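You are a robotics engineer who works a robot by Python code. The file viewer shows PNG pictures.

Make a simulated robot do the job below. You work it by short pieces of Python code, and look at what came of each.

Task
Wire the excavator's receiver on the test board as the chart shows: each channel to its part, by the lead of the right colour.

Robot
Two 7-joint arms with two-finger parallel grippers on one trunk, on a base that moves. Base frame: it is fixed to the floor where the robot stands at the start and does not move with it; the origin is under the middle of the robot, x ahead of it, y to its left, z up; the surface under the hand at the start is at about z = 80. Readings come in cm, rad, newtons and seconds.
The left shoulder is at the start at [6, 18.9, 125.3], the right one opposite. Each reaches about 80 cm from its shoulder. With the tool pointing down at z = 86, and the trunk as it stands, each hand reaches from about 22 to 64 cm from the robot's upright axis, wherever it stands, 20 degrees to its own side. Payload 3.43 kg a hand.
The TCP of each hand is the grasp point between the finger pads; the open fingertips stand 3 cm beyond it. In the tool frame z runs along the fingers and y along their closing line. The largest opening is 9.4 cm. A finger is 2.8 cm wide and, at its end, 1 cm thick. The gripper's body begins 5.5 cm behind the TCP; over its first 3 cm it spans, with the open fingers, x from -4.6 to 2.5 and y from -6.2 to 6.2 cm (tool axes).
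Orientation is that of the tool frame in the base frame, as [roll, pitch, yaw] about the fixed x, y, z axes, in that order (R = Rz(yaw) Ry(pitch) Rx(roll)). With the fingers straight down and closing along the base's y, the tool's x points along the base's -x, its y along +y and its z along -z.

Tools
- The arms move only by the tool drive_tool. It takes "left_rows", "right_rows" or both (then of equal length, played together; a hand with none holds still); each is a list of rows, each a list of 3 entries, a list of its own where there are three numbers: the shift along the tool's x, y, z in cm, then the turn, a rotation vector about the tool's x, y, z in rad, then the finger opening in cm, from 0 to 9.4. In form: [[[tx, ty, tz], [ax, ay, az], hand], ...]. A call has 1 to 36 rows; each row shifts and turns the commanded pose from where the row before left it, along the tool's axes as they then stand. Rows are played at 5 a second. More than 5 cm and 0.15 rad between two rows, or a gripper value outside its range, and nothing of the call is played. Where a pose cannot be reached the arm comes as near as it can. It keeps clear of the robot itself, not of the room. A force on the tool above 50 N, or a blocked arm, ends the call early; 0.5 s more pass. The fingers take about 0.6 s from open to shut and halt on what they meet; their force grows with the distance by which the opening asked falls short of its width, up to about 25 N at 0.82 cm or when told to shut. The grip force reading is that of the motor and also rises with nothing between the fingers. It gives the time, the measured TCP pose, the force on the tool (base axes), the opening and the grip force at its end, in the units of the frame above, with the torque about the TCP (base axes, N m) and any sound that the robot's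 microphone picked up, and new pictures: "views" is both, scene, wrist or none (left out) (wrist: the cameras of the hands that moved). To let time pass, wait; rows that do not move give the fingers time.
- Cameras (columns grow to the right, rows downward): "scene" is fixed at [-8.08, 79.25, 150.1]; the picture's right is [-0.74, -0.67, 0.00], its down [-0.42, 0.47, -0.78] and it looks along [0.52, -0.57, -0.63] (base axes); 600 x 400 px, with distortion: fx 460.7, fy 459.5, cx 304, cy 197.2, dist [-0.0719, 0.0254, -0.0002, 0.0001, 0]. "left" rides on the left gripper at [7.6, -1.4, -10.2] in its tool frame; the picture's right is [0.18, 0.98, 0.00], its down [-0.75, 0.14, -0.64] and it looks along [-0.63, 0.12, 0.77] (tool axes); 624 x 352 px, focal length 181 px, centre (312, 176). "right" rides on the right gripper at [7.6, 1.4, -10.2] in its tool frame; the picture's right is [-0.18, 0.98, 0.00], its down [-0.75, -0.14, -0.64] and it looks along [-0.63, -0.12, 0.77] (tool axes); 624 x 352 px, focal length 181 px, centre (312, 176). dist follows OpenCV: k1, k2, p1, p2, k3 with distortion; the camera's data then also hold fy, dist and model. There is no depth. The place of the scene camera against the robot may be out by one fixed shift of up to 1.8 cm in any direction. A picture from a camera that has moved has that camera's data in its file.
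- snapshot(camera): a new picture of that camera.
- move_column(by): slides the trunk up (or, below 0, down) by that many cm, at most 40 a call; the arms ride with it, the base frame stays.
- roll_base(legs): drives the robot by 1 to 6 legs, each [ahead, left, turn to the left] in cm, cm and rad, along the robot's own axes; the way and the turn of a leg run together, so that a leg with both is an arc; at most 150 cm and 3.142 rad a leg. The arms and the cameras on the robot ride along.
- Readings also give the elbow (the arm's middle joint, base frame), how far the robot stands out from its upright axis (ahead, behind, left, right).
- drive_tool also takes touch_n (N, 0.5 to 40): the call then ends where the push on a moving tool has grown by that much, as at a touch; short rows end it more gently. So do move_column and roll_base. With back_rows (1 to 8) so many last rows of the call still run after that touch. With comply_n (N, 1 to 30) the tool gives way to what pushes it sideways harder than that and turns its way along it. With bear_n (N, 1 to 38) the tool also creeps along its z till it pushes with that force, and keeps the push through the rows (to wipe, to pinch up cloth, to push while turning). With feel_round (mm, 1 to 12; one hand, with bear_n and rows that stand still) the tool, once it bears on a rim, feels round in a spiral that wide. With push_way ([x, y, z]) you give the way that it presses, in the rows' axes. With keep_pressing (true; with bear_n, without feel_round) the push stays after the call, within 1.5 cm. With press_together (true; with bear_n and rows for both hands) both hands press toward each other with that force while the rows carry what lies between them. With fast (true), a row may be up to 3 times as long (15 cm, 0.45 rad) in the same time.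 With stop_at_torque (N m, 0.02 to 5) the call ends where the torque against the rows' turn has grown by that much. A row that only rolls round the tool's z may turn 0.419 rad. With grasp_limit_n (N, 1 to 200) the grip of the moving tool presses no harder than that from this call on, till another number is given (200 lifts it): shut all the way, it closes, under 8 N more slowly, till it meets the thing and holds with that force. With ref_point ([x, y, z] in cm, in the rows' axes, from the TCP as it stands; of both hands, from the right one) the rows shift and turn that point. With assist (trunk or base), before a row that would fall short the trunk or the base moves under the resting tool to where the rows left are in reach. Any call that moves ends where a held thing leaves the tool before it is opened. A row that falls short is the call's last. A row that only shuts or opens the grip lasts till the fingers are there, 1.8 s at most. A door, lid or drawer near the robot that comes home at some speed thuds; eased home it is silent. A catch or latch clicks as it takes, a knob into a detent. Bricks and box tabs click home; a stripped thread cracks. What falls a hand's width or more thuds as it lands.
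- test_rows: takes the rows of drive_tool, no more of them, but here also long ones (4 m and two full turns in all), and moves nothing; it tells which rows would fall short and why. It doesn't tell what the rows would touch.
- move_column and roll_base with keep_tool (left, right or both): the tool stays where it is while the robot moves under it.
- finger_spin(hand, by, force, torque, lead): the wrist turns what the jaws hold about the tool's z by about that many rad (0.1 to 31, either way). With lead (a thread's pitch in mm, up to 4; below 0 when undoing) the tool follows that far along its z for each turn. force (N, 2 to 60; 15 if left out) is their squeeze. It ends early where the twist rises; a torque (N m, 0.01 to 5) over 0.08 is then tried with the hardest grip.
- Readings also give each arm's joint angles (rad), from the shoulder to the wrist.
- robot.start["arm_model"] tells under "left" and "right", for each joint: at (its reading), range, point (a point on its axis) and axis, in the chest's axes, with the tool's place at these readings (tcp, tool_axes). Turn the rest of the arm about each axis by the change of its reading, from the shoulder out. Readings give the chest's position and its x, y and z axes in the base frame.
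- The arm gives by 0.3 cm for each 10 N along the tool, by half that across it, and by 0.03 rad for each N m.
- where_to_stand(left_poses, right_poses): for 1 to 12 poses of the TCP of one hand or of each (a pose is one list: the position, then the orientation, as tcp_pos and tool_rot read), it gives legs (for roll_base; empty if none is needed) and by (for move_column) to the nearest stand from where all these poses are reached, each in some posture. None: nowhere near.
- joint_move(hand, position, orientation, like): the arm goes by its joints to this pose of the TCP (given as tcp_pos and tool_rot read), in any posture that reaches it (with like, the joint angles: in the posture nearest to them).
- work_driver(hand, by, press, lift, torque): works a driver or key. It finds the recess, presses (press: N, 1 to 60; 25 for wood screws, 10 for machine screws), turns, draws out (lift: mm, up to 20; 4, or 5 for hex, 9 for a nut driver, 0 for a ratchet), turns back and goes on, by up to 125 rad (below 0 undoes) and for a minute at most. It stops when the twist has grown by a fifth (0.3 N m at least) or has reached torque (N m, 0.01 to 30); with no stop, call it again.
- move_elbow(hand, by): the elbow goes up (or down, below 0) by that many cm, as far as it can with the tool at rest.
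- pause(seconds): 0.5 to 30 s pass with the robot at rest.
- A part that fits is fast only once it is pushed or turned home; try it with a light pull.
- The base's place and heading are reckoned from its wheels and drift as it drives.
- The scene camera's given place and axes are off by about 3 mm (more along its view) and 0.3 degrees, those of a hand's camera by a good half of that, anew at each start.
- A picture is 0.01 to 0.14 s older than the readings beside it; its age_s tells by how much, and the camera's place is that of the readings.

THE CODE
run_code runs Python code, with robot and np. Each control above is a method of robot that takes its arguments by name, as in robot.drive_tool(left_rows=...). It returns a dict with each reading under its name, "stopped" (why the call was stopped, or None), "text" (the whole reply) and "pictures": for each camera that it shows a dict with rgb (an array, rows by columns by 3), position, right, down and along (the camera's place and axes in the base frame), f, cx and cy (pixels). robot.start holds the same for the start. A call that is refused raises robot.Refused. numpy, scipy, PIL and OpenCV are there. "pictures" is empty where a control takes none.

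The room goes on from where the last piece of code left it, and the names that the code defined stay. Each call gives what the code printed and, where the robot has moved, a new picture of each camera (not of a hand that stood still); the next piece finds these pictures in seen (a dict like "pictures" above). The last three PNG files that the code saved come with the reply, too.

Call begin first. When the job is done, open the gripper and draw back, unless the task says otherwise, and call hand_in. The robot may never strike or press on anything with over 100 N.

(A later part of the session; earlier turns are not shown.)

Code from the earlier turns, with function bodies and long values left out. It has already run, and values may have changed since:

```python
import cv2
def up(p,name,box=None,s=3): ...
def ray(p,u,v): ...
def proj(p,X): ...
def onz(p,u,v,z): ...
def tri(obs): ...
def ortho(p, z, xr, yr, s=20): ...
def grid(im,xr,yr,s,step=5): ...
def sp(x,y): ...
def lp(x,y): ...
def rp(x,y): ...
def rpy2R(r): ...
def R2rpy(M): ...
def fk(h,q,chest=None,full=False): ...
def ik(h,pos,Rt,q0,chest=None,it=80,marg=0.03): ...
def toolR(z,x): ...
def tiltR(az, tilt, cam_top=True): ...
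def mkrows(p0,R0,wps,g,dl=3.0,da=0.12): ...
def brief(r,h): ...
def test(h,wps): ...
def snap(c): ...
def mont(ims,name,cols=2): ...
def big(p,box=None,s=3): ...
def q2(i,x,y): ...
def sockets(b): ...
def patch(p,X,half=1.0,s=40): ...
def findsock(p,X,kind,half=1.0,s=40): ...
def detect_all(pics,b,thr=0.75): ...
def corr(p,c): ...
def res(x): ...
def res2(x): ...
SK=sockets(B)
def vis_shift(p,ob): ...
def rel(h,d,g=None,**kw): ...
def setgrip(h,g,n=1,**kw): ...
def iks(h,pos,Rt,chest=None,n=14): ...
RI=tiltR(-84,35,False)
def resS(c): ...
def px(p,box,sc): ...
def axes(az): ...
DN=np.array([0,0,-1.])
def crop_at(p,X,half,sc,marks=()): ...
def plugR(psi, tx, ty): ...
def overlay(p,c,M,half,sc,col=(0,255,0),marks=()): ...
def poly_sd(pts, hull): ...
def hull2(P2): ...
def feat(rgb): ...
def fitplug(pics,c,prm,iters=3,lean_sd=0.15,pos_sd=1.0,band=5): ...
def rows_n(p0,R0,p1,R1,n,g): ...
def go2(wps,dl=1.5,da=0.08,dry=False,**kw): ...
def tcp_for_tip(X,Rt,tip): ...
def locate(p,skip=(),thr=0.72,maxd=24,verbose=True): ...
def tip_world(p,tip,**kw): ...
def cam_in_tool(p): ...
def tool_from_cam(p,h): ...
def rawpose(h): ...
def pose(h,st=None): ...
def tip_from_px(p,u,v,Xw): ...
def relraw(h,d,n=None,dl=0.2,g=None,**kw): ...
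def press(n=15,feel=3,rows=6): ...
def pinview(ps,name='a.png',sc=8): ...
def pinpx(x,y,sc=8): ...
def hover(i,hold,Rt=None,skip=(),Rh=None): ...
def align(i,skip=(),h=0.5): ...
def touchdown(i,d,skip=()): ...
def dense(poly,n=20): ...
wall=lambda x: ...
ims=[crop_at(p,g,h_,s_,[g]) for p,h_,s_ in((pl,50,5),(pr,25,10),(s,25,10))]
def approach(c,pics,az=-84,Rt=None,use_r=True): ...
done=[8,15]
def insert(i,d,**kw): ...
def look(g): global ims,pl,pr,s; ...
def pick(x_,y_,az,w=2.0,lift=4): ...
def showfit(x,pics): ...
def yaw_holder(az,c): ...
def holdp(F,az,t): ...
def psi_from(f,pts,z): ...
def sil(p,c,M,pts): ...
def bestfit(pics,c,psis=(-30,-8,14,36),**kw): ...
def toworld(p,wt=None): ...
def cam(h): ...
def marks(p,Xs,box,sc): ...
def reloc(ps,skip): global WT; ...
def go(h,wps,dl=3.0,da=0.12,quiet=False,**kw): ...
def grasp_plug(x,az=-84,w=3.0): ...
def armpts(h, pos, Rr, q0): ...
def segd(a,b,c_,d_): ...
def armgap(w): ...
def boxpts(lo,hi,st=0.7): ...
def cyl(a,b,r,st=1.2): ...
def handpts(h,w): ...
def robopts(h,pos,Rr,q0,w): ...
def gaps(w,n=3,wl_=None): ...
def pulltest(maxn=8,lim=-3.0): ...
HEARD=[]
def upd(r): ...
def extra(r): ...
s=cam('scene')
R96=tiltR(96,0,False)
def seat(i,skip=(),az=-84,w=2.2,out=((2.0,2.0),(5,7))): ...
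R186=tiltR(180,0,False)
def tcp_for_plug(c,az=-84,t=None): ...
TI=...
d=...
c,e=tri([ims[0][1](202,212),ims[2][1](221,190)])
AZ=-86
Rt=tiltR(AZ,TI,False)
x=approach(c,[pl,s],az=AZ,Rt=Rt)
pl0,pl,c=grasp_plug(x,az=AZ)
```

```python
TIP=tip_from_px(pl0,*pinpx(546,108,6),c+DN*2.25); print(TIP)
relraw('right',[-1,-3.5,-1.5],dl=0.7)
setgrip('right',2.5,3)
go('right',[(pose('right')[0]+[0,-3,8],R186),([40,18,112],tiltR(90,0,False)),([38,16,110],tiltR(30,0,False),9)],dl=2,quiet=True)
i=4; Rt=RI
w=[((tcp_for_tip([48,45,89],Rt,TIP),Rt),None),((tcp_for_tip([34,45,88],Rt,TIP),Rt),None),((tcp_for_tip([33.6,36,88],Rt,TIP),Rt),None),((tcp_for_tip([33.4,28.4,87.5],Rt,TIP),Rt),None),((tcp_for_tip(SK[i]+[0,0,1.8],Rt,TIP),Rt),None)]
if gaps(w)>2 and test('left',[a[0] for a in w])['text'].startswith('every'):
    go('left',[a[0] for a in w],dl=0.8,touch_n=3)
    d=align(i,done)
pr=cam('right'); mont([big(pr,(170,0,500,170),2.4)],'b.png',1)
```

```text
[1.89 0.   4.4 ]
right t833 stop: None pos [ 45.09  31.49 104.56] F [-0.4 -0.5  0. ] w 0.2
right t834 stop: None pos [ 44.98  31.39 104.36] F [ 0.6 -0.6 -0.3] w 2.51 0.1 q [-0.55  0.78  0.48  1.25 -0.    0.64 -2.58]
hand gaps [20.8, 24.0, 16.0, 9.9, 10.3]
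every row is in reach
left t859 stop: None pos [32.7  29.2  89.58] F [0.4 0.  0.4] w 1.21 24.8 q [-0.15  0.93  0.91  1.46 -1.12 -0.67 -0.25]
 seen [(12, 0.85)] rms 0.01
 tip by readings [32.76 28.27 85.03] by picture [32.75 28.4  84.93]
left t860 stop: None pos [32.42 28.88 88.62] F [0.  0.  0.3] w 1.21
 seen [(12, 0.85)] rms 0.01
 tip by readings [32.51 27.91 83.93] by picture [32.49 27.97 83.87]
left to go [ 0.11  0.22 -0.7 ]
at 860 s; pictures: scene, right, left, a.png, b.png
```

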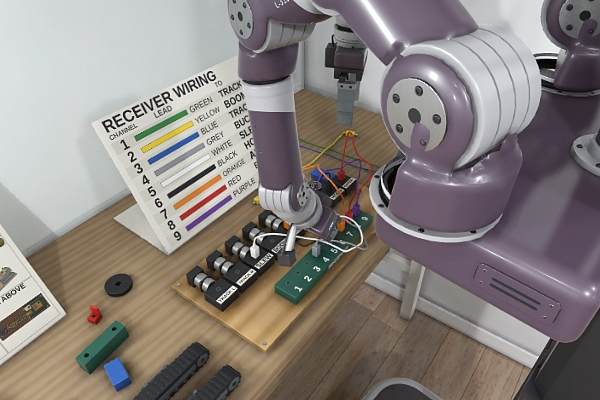

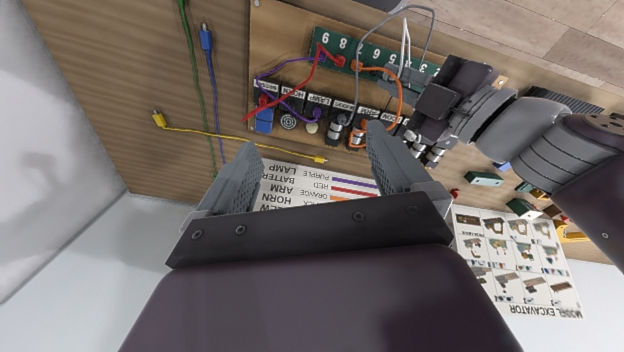

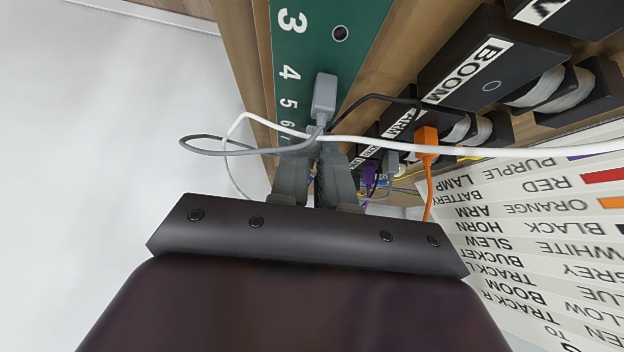

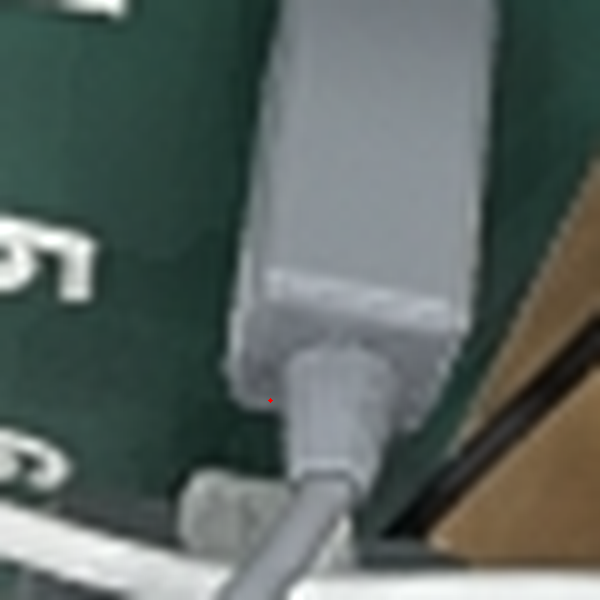

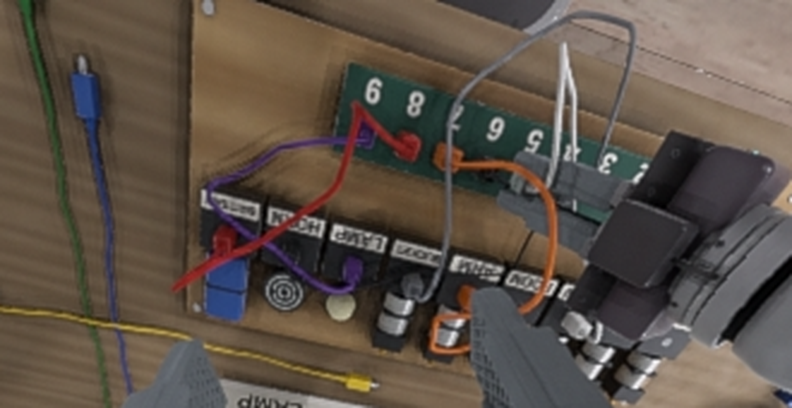

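```python
ok=insert(4,d,w=1.9,out=((1.6,2.2),(3.8,5.5)))
pr=cam('right'); mont([big(pr,(170,0,500,170),2.4)],'b.png',1)
```

```text
left t861 stop: None pos [32.58 29.07 88.61] F [ 0.5 -0.5  0.1] w 1.21
left t863 stop: stopped in row 9 (left hand): the force on the tool changed by as much pos [32.41 29.31 87.81] F [ 0.1  1.5 -0.4] w 1.2
 seen [(2, 0.77), (12, 0.83)] rms 0.07
 tip by readings [32.5  28.34 83.12] by picture [32.51 28.36 83.11]
socket - tip [ 0.09 -0.17  0.07]
   !! 866.5 heard: snap
t866 stop: stopped in row 6 (left hand): it sank and bears again, or is held from two sides; the commanded pose is now the measured one pos [32.42 29.39 86.98] F [-1.6  0.4  0.5] w 1.21
   >> ['the left tool went since the first touch: [0.0, 0.09, -0.71]']
 seen [(2, 0.75), (12, 0.85)] rms 0.04
 tip by readings [32.5  28.32 82.31] by picture [32.51 28.37 82.25]
socket - tip [ 0.09 -0.18  0.92]
t867 stop: None pos [32.3  29.34 87.  ] F [-1.9  1.5  9.3] w 1.21
left t869 stop: None pos [32.5  29.27 87.01] F [-1.1 -0.1  0.3] w 1.93 0.3 q [-0.14  1.03  0.91  1.38 -1.11 -0.69 -0.26]
left t872 stop: None pos [32.23 30.97 89.06] F [ 0.7 -0.2 -0.7] w 1.93
at 874 s; pictures: scene, left, a.png, b.png
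```

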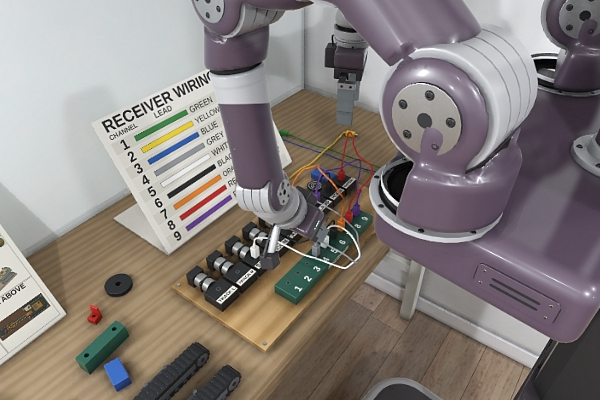

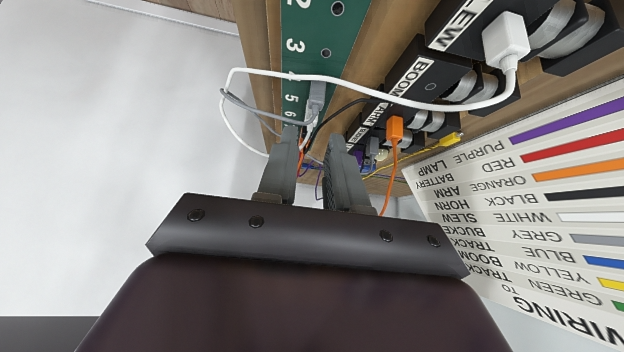

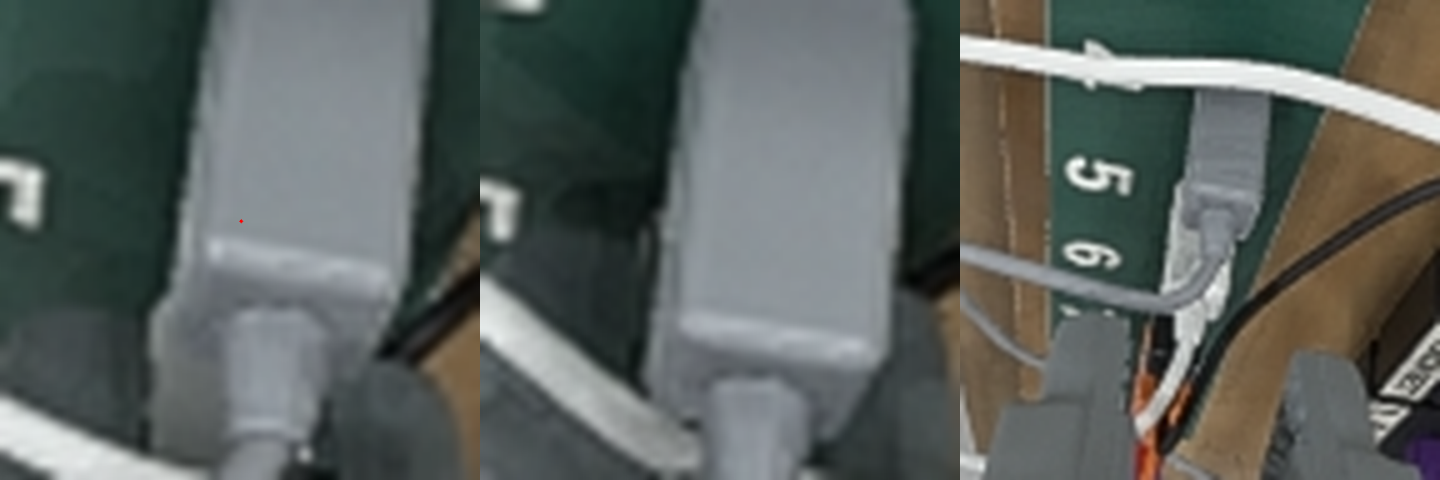

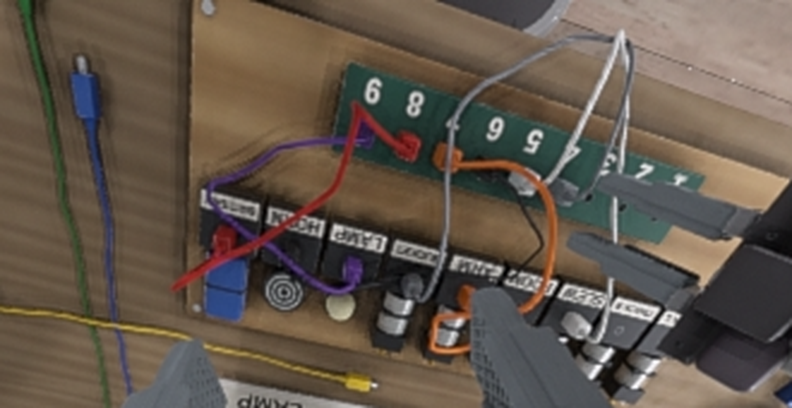

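```python
pL,RL=pose('left')
go('left',[(pL+[0,3,6],RI),([38,56,101],RI,4)],dl=1.5,quiet=True)
go('right',[([50,4,104],tiltR(70,0,False)),([55,3,97],R96,9.3)],dl=2,quiet=True)
pr=cam('right')
xr=(48,64);yr=(-16,28)
go('right',[([53,-8,99],R96,9.3)],dl=2,quiet=True)
pr2=cam('right')
mont([grid(ortho(p,80.2,xr,yr,22),xr,yr,22,2) for p in (pr,pr2)],'a.png',1)
```

```text
at 884 s; pictures: scene, right, left, a.png
```

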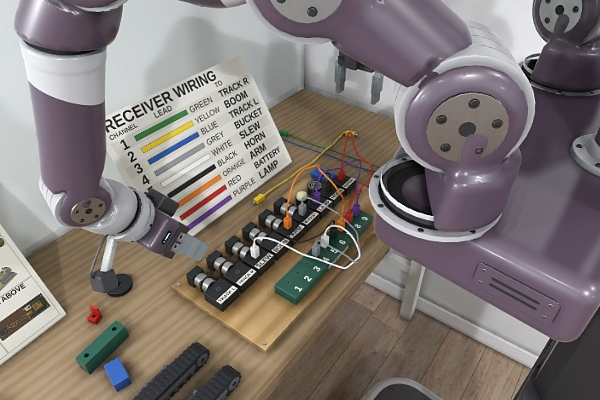

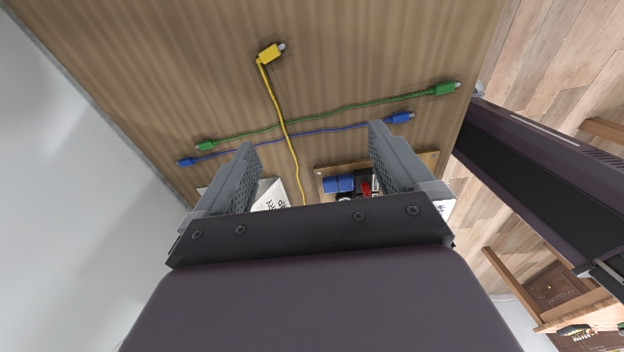

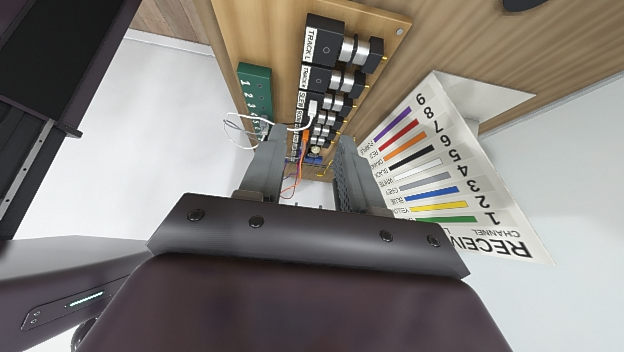

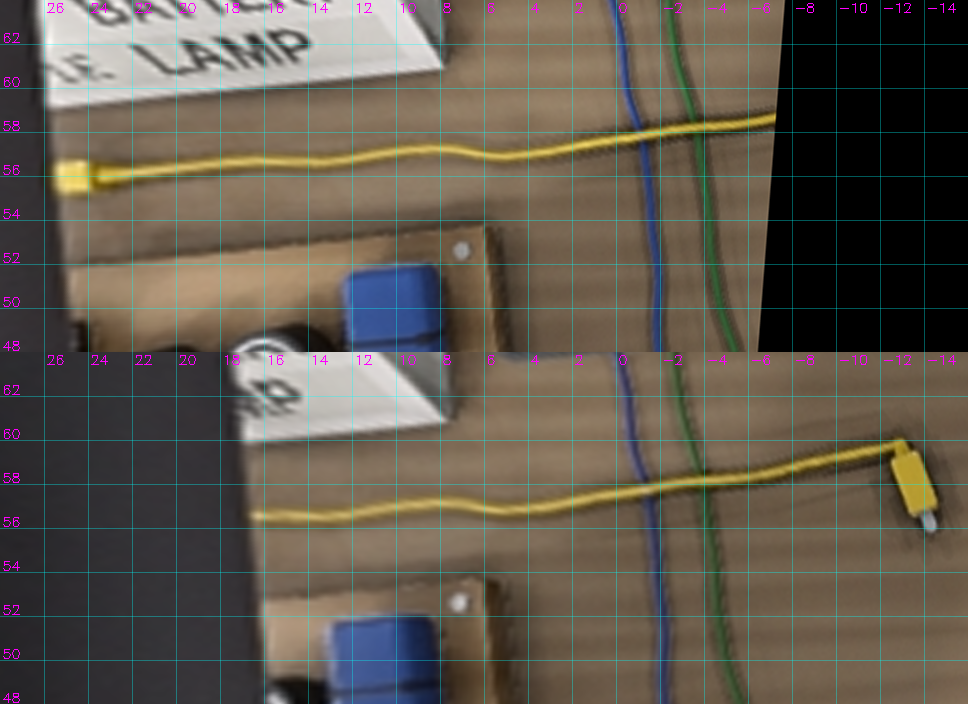

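```python
import inspect
print(pose('left'),pose('right'))
print(HEARD)
print(np.round(SK,2))
```

```text
(array([ 38.16,  55.75, 101.19]), array([[-0.08,  0.99,  0.06],
       [ 0.81,  0.1 , -0.57],
       [-0.57,  0.  , -0.82]])) (array([52.93, -8.16, 99.04]), array([[ 0.1 , -0.99,  0.  ],
       [-0.99, -0.1 , -0.  ],
       [ 0.  , -0.  , -1.  ]]))
[(524.6, 'heard: snap'), (559.3, 'heard: snap'), (659.3, 'heard: snap'), (724.6, 'heard: snap'), (806.2, 'heard: snap'), (866.5, 'heard: snap')]
[[31.35 40.15 83.18]
 [31.66 37.16 83.18]
 [31.98 34.17 83.18]
 [32.29 31.18 83.18]
 [32.6  28.18 83.18]
 [32.91 25.19 83.18]
 [33.22 22.2  83.18]
 [33.54 19.21 83.18]
 [33.85 16.22 83.18]
 [39.79 49.84 83.16]
 [40.33 44.66 83.16]
 [40.87 39.48 83.16]
 [41.41 34.31 83.16]
 [41.95 29.13 83.16]
 [42.49 23.95 83.16]
 [43.03 18.77 83.16]
 [43.57 13.59 83.16]
 [44.11  8.41 83.16]]
at 884 s; pictures: none, as the robot has not moved
```

```python
pr=cam('right'); s=cam('scene')
im=grid(ortho(pr,80.2,(32,82),(-25,30),14),(32,82),(-25,30),14)
from PIL import Image
Image.fromarray(im).save('a.png')
Image.fromarray(cv2.resize(s['rgb'],None,fx=2,fy=2,interpolation=cv2.INTER_CUBIC)).save('b.png')
```

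```text
at 884 s; pictures: a.png, b.png
```

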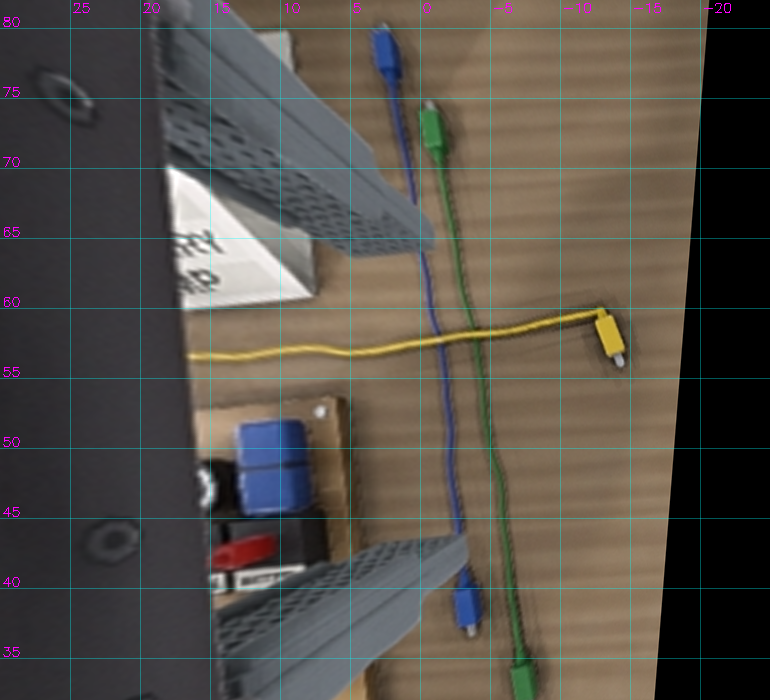

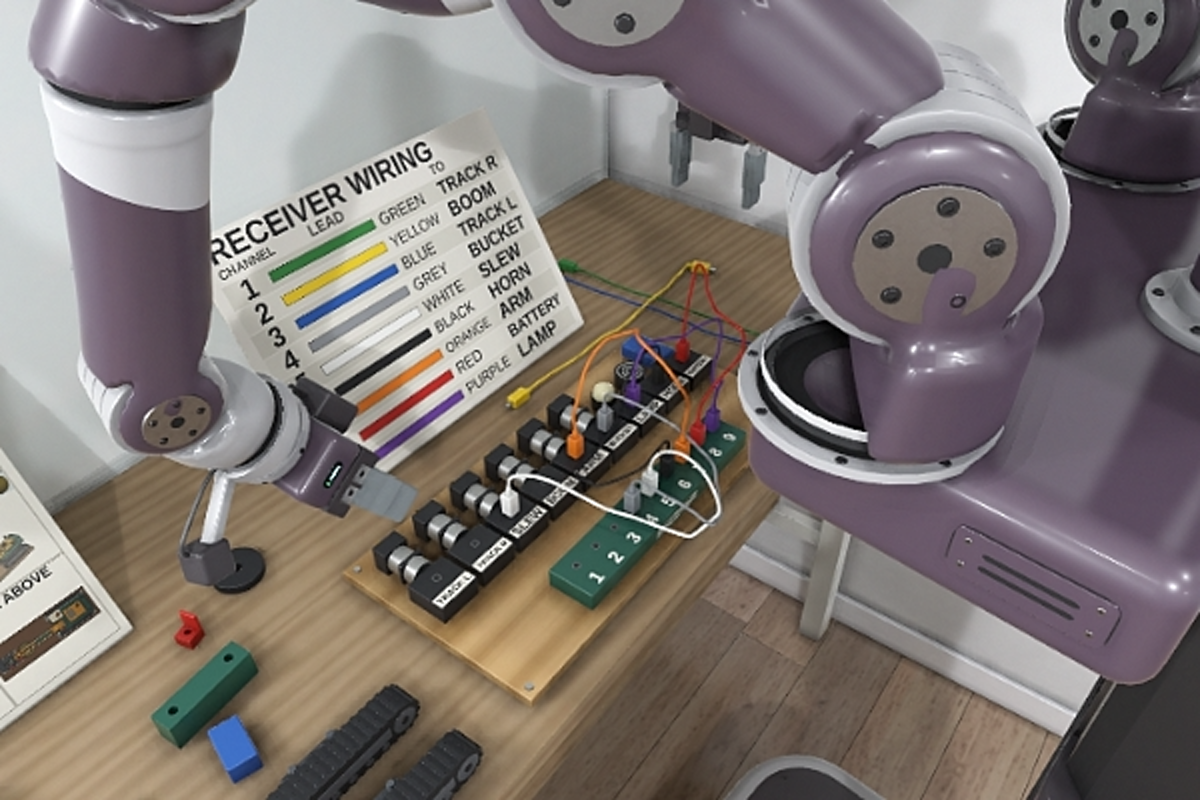

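```python
pick(57.25,1.7,96,w=2,lift=3)
```

```text
right t891 stop: stopped in row 9 (right hand): the force on the tool changed by as muc pos [57.16  1.61 83.12] F [-0.1 -0.2  1.3] w 2.01
right t892 stop: None pos [57.17  1.74 83.13] F [ 0.1  0.4 -0.3] w 2.02
right t893 stop: None pos [57.04  1.72 83.  ] F [-0.4 -0.9 -0.2] w 0.21 24.8 q [ 0.11  1.83  0.06  0.42 -0.    0.83 -1.77]
right t894 stop: None pos [57.3   1.67 86.12] F [-0.7  1.  -0.9] w 0.21
at 894 s; pictures: scene, right, a.png
```

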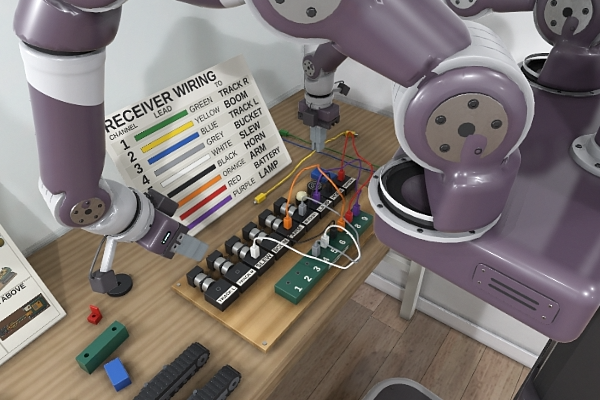

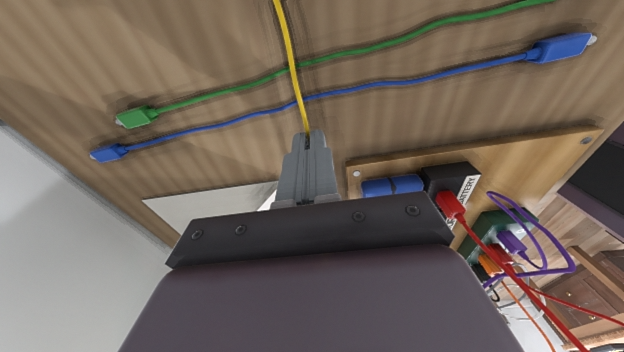

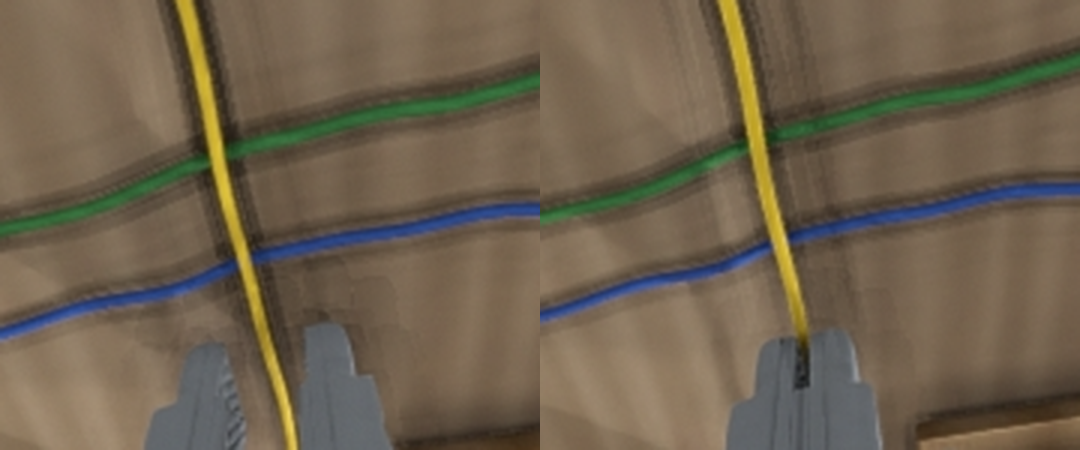

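```python
r=go('right',[([56.5,2.5,98],R96),([55.5,5,106],R96),([54.5,8,113],R96)],dl=0.8,touch_n=4)
upd(robot.pause(seconds=2))
s=cam('scene'); pl=cam('left'); pr=cam('right')
mont([cv2.resize(s['rgb'][20:220,200:400],None,fx=4,fy=4,interpolation=cv2.INTER_CUBIC)],'a.png',1)
```

```text
right t906 stop: None pos [ 54.2    7.6  113.01] F [-0.4  0.3 -0.3] w 0.21 25.0 q [-0.01  0.68  0.38  1.22  0.    0.85 -1.67]
at 909 s; pictures: scene, right, a.png
```

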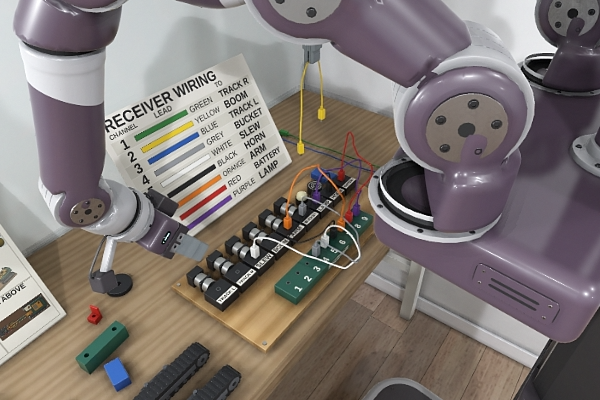

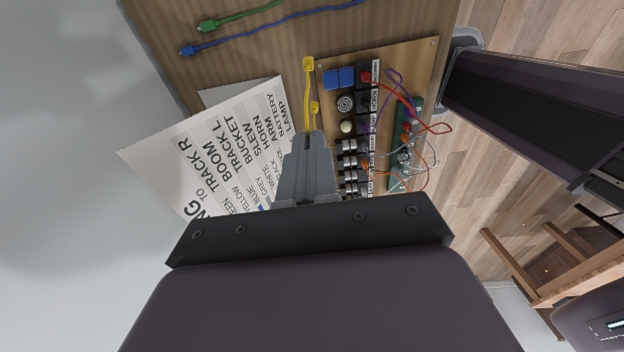

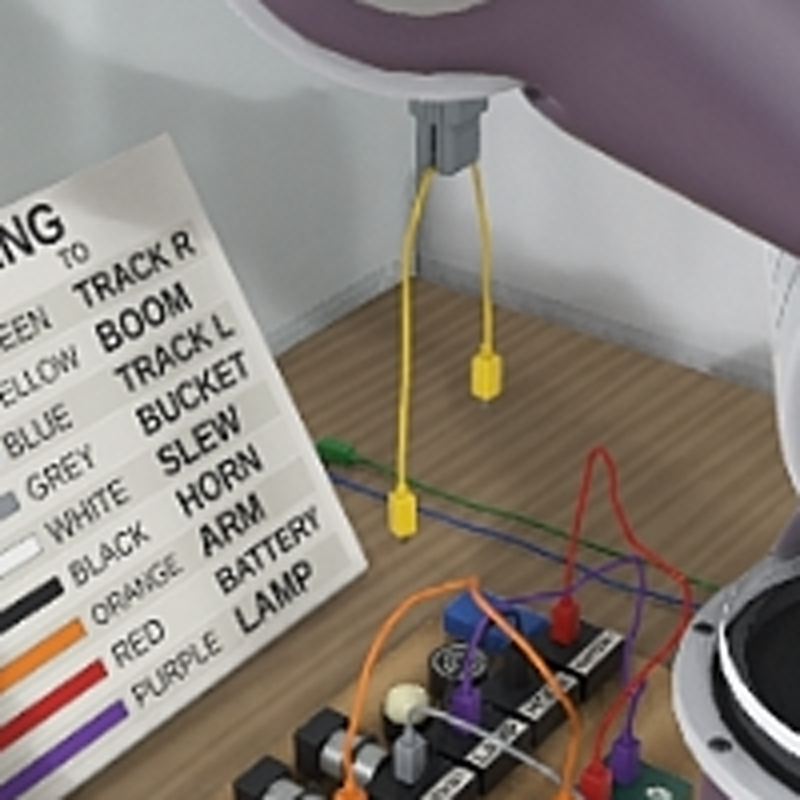

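```python
r=go('right',[([52,12,115.5],R96),([50,25,115.5],R96),([49,32,115],R96)],dl=1.0,touch_n=4)
upd(robot.pause(seconds=3))
g=pose('right')[0]+np.array([-0.3,3.3,-25]); print(g)
tg=tcp_for_plug(g)-axes(-84)*9+np.array([0,0,3.5]); print(tg)
gaps([((tg,RI),None)],wl_=4)
test('left',[(tg,RI)])
```

```text
right t920 stop: None pos [ 48.88  32.01 114.89] F [ 0.9 -0.3 -0.4] w 0.21 25.3 q [-0.52  0.72  0.33  1.15 -0.01  0.94 -1.15]
[48.6  35.49 89.96]
[47.53 45.64 95.91]
hand gaps [14.1]
every row is in reach
at 923 s; pictures: scene, right
```

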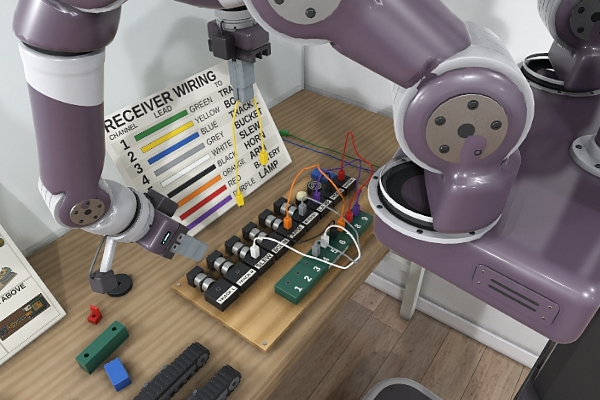

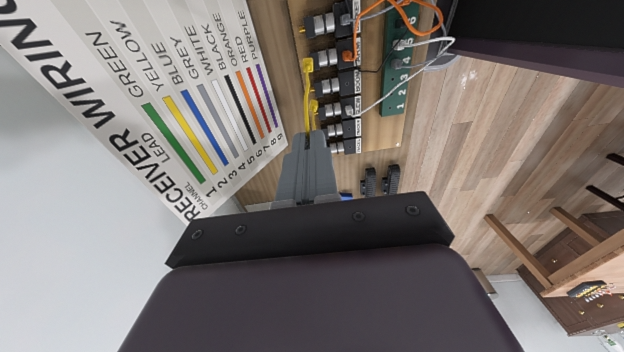

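```python
go('left',[(tg,RI,4.0)],dl=1.5,touch_n=5)
g=g+np.array([0,0,1.0])
look(g)
```

```text
left t929 stop: None pos [48.01 45.49 95.99] F [ 0.5 -0.1  0.1] w 4.0 0.0 q [ 0.29  1.13  0.3   1.38 -2.15 -0.74  0.49]
at 929 s; pictures: scene, left, a.png
```

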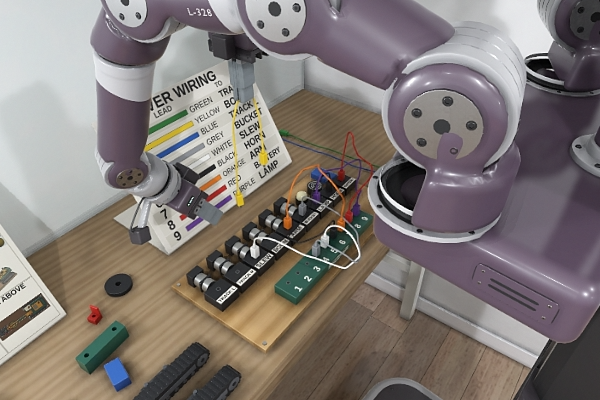

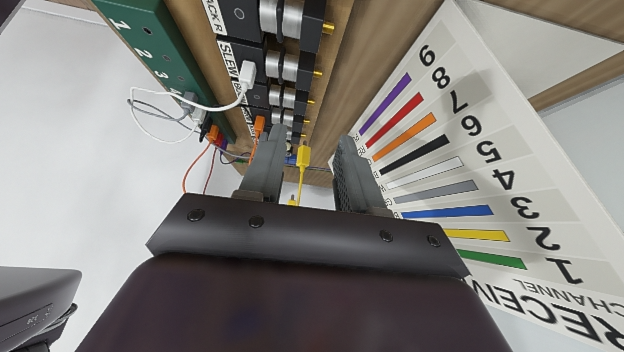

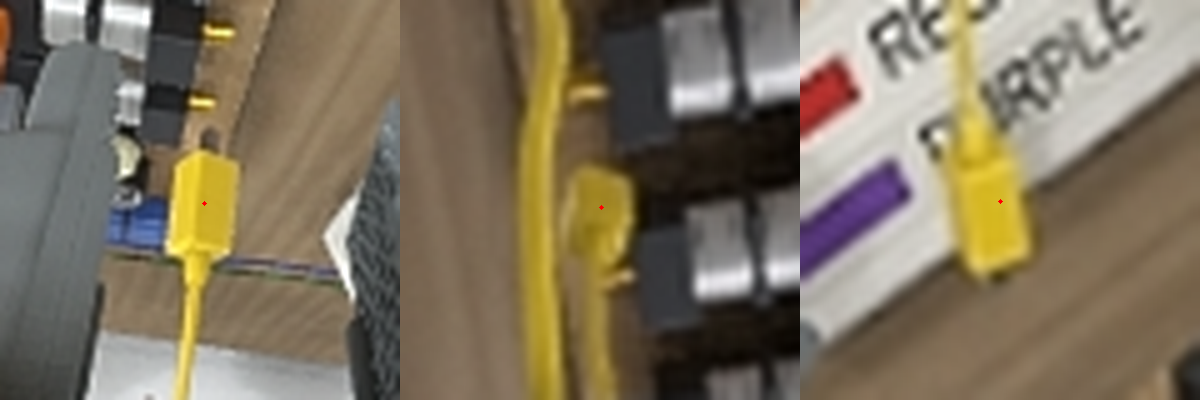

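```python
c,res=tri([(pl,*ims[0][1](203,206)),(pr,*ims[1][1](200,210)),(s,*ims[2][1](190,210))]); print(c,res)
x=bestfit([pl,pr],c); print(x)
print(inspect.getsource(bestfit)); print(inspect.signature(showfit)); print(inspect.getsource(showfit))
```

```text
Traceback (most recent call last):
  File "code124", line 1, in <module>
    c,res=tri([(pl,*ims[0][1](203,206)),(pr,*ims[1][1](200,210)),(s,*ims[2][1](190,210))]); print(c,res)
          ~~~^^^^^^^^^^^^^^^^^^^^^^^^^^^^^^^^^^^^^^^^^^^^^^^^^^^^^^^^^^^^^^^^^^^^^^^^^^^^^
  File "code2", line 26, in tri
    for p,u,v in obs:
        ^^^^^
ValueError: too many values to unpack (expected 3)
at 929 s; pictures: none, as the robot has not moved
```

```python
print(ims[0][1](203,206))
```

```text
({'position': array([45.03, 57.19, 99.66]), 'right': array([ 0.96,  0.25, -0.11]), 'down': array([ 0.17, -0.23,  0.96]), 'along': array([ 0.22, -0.94, -0.27]), 'f': 181.4, 'cx': 312.0, 'cy': 176.0, 'age_s': 0.042, 'rgb': array([[[ 59,  50,  56],
        [ 58,  50,  56],
        [ 58,  51,  56],
        ...,
        [131, 111,  86],
        [132, 113,  87],
        [130, 111,  84]],

       [[ 59,  50,  56],
        [ 58,  49,  55],
        [ 58,  50,  56],
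        ...,
        [131, 112,  87],
        [131, 111,  86],
        [129, 109,  85]],

       [[ 58,  49,  55],
        [ 59,  50,  56],
        [ 57,  49,  55],
        ...,
        [129, 110,  85],
        [129, 109,  85],
        [128, 108,  84]],

       ...,

       [[ 96,  93, 100],
        [100,  96, 104],
        [100,  97, 104],
        ...,
        [128, 129, 125],
        [ 81,  81,  79],
        [ 34,  35,  33]],

       [[ 97,  95, 102],
        [100,  98, 105],
        [102,  99, 107],
        ...,
        [240, 240, 235],
        [244, 245, 241],
        [129, 130, 126]],

       [[103, 101, 108],
        [106, 104, 111],
        [112, 109, 116],
        ...,
        [229, 230, 224],
        [240, 241, 235],
        [232, 234, 227]]], shape=(352, 624, 3), dtype=uint8), 'tcp': (array([47.48, 45.74, 96.04]), array([[-0.09,  0.99,  0.06],
       [ 0.81,  0.1 , -0.57],
       [-0.57, -0.  , -0.82]]))}, 303.2, 155.8)
at 929 s; pictures: none, as the robot has not moved
```

```python
c,res=tri([ims[0][1](203,206),ims[1][1](200,210),ims[2][1](190,210)]); print(c,res)
x=bestfit([pl,pr],c); print(x); showfit(x,[pl,pr,s])
```

```text
[48.6  35.64 90.98] [array([ 0.4, -0.9]), array([0.2, 0.4]), array([ 0.5, -0.6])]
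  fit [ 48.56  35.63  91.13 -20.21] [8.77 2.35] [(-20, 8.7), (-20, 8.7), (71, 9.0), (71, 9.6)]
[ 48.56  35.63  91.13 -20.21   0.15   0.04]
at 929 s; pictures: a.png
```

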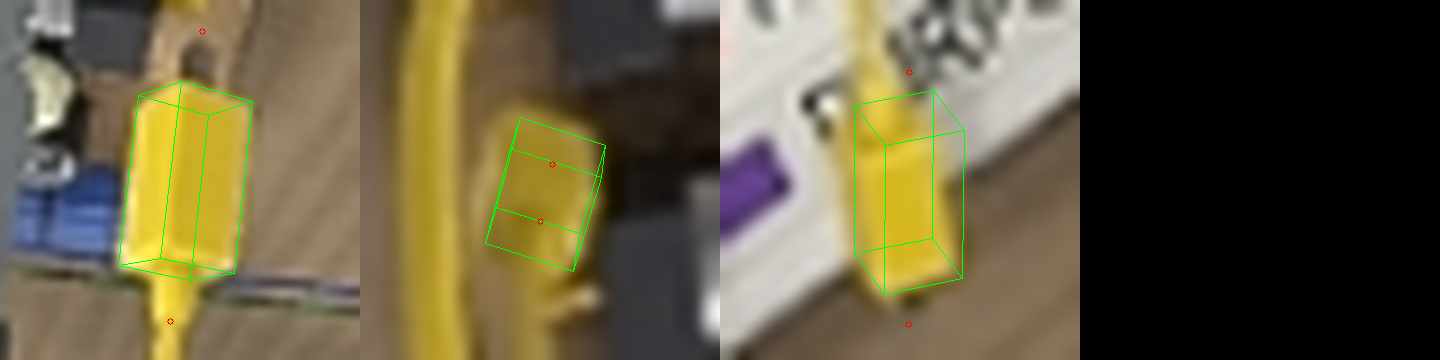

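```python
R120=tiltR(120,0,False)
go('right',[([50.0,32.4,115],R120)],dl=0.5,da=0.04)
upd(robot.pause(seconds=3))
g=np.array([48.4,35.6,91.0]); look(g)
```

```text
right t932 stop: None pos [ 50.15  32.31 115.05] F [ 0.1  0.1 -0.2] w 0.21 24.9 q [-0.51  0.77  0.29  1.1   0.01  0.98 -1.58]
at 936 s; pictures: scene, right, a.png
```

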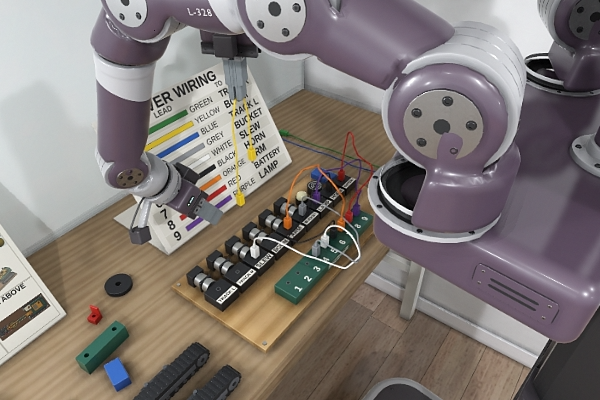

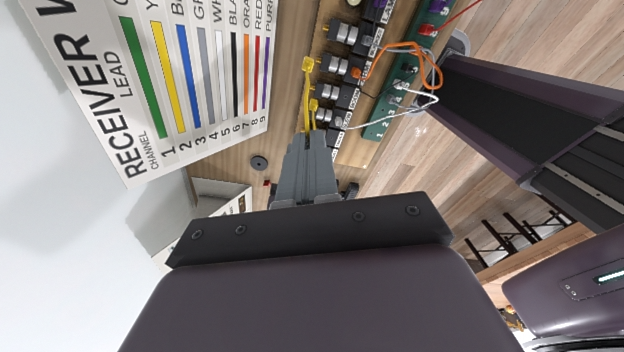

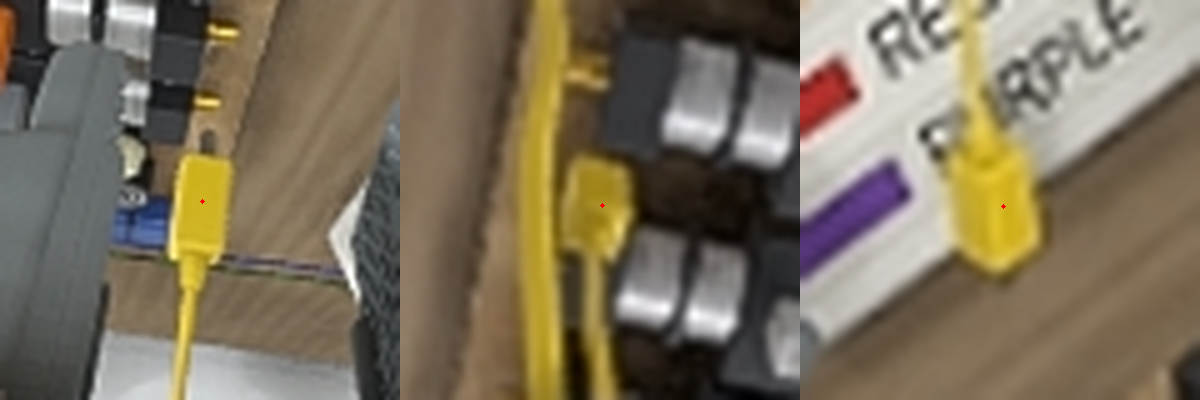

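```python
c,res=tri([ims[0][1](201,208),ims[1][1](199,204),ims[2][1](196,208)]); print(c,res)
x=approach(c,[pl,pr]); print(x)
```

```text
[48.44 35.63 91.1 ] [array([ 0.5, -0.8]), array([0.1, 0.4]), array([ 0.4, -0.5])]
  fit [48.41 35.55 91.21 16.43] [10.46  1.74] [(16, 8.2), (17, 8.3), (1, 8.5), (1, 8.6)]
left t937 stop: None pos [48.04 39.78 93.41] F [ 0.1 -0.4 -0.1] w 4.0 0.1 q [ 0.16  1.18  0.33  1.35 -2.   -0.68  0.46]
  fit [48.47 35.67 91.17  1.68] [7.31 2.11] [(2, 21.8), (2, 21.9), (19, 23.5), (19, 23.6)]
[48.47 35.67 91.17  1.68  0.13  0.04]
at 937 s; pictures: scene, left, a.png
```

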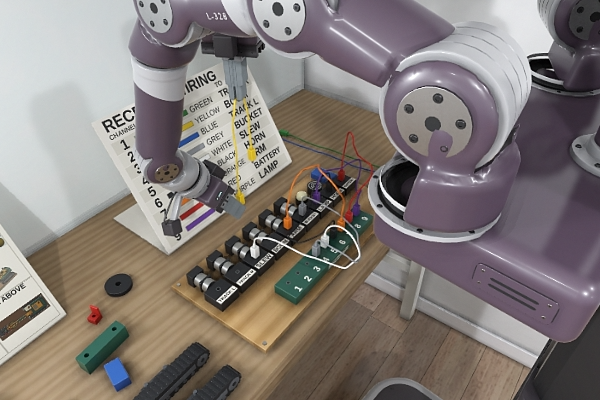

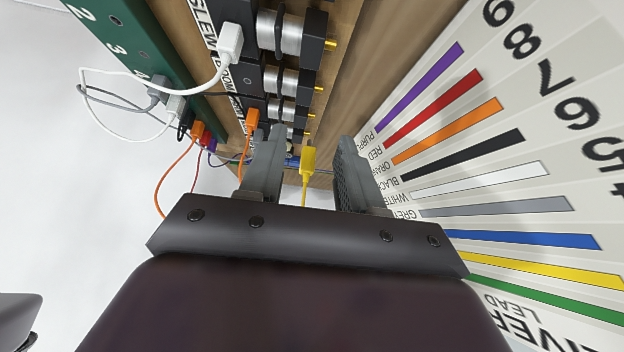

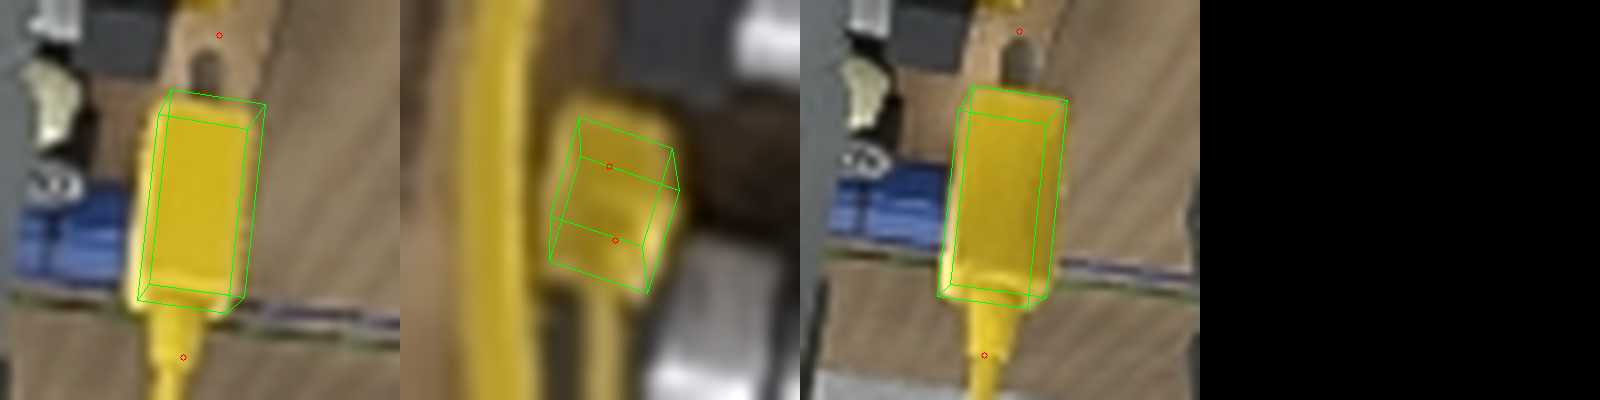

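```python
x[4]=0.03
pl0,pl,c=grasp_plug(x,-84)
```

```text
offset [-0.02  0.1   0.05] lateral -0.01
left t939 stop: None pos [48.55 36.61 93.56] F [ 0.4 -0.7  0.6] w 1.82 0.0 q [ 0.08  1.17  0.34  1.35 -1.93 -0.65  0.47]
left t940 stop: None pos [48.69 36.57 93.53] F [ 0.2  0.7 -0.1] w 1.22 25.3 q [ 0.08  1.17  0.34  1.34 -1.94 -0.65  0.48]
pin expected [543.86 115.49]
at 940 s; pictures: scene, left, b.png
```

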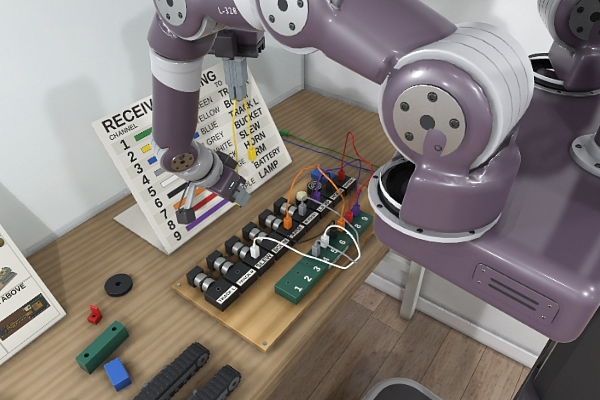

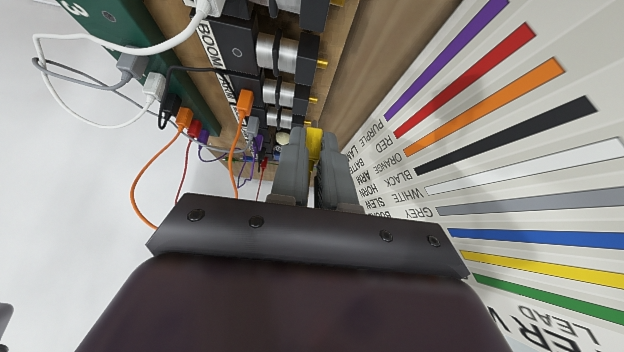

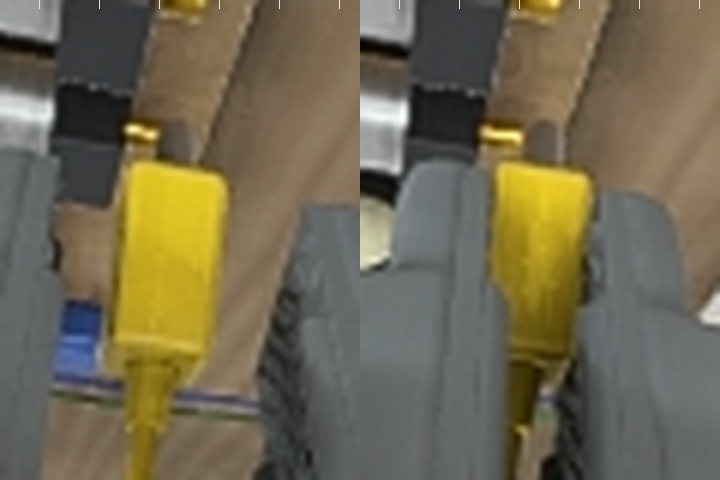

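```python
TIP=tip_from_px(pl0,*pinpx(543,117,6),c+DN*2.25); print(TIP)
i=12
X=SK[i]+[0,0,1.8]
w=[((tcp_for_tip(np.array([47.5,35.0,86.5]),RI,TIP),RI),(np.array([50,29.5,110.5]),R120)),
   ((tcp_for_tip(X+[0,0,0.6],RI,TIP),RI),(np.array([49.3,28,106]),R120)),
   ((tcp_for_tip(X,RI,TIP),RI),(np.array([49.3,28,104.8]),R120))]
gaps(w,wl_=3); go2(w,dry=True)
```

```text
[ 1.75 -0.01  4.44]
hand gaps [7.5, 8.4, 8.6]
10 every row is in reach
at 940 s; pictures: scene
```

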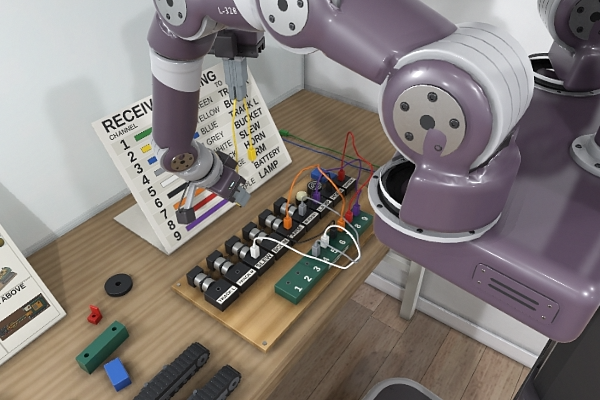

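```python
r=go2(w,dl=0.7,touch_n=5)
d=align(12,done)
```

```text
left t946 stop: None pos [41.44 34.96 89.64] F [-0.6 -0.6 -0.4] w 1.22 24.9 q [ 0.05  1.12  0.56  1.4  -1.6  -0.61  0.09]
right t946 stop: None pos [ 49.43  27.65 104.74] F [ 0.2 -0.9 -0.1] w 0.21 24.8 q [-0.44  0.84  0.43  1.17  0.    0.69 -1.65]
no sockets seen
left t947 stop: None pos [41.47 35.31 88.51] F [0.6 0.3 0.2] w 1.22
no sockets seen
left to go [-0.16  0.12 -0.71]
at 947 s; pictures: scene, right, left, a.png
```

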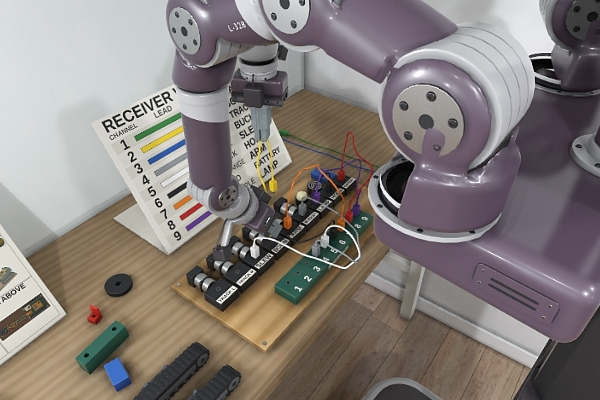

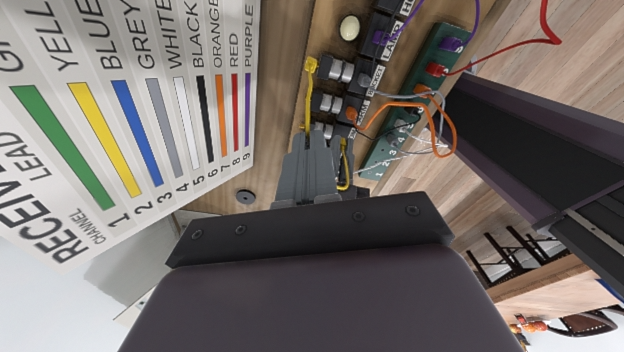

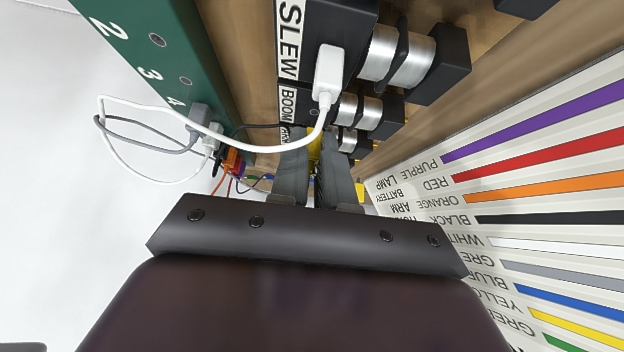

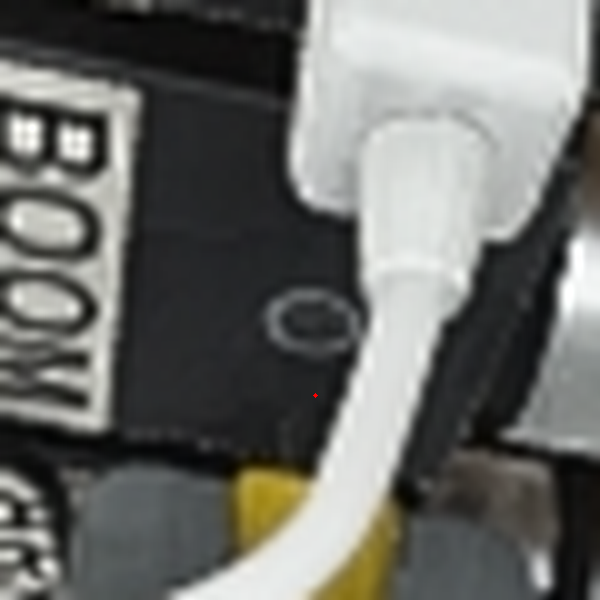

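```python
p=cam('left'); im,f=crop_at(p,SK[12],30,10)
Xs=onz(*f(313,322),SK[12][2]); pL,RL=p['tcp']; T=pL+RL@TIP
print(Xs,Xs-SK[12],T,Xs-T)
for k in (1,2):
    print(k,findsock(p,SK[k],'C',half=1.5),proj(p,SK[k]))
im=crop_at(p,T,20,15,[T])[0]; im=np.clip((im/255.)**0.5*255,0,255).astype(np.uint8)
mont([im],'a.png',1)
```

```text
[41.5  34.1  83.16] [ 0.09 -0.21  0.  ] [41.57 34.18 83.88] [-0.07 -0.08 -0.71]
1 None [153.95  35.61]
2 (array([185.34,  80.35]), np.float32(0.5380461), array([32.03, 33.97, 83.18])) [183.38  78.07]
at 947 s; pictures: a.png
```

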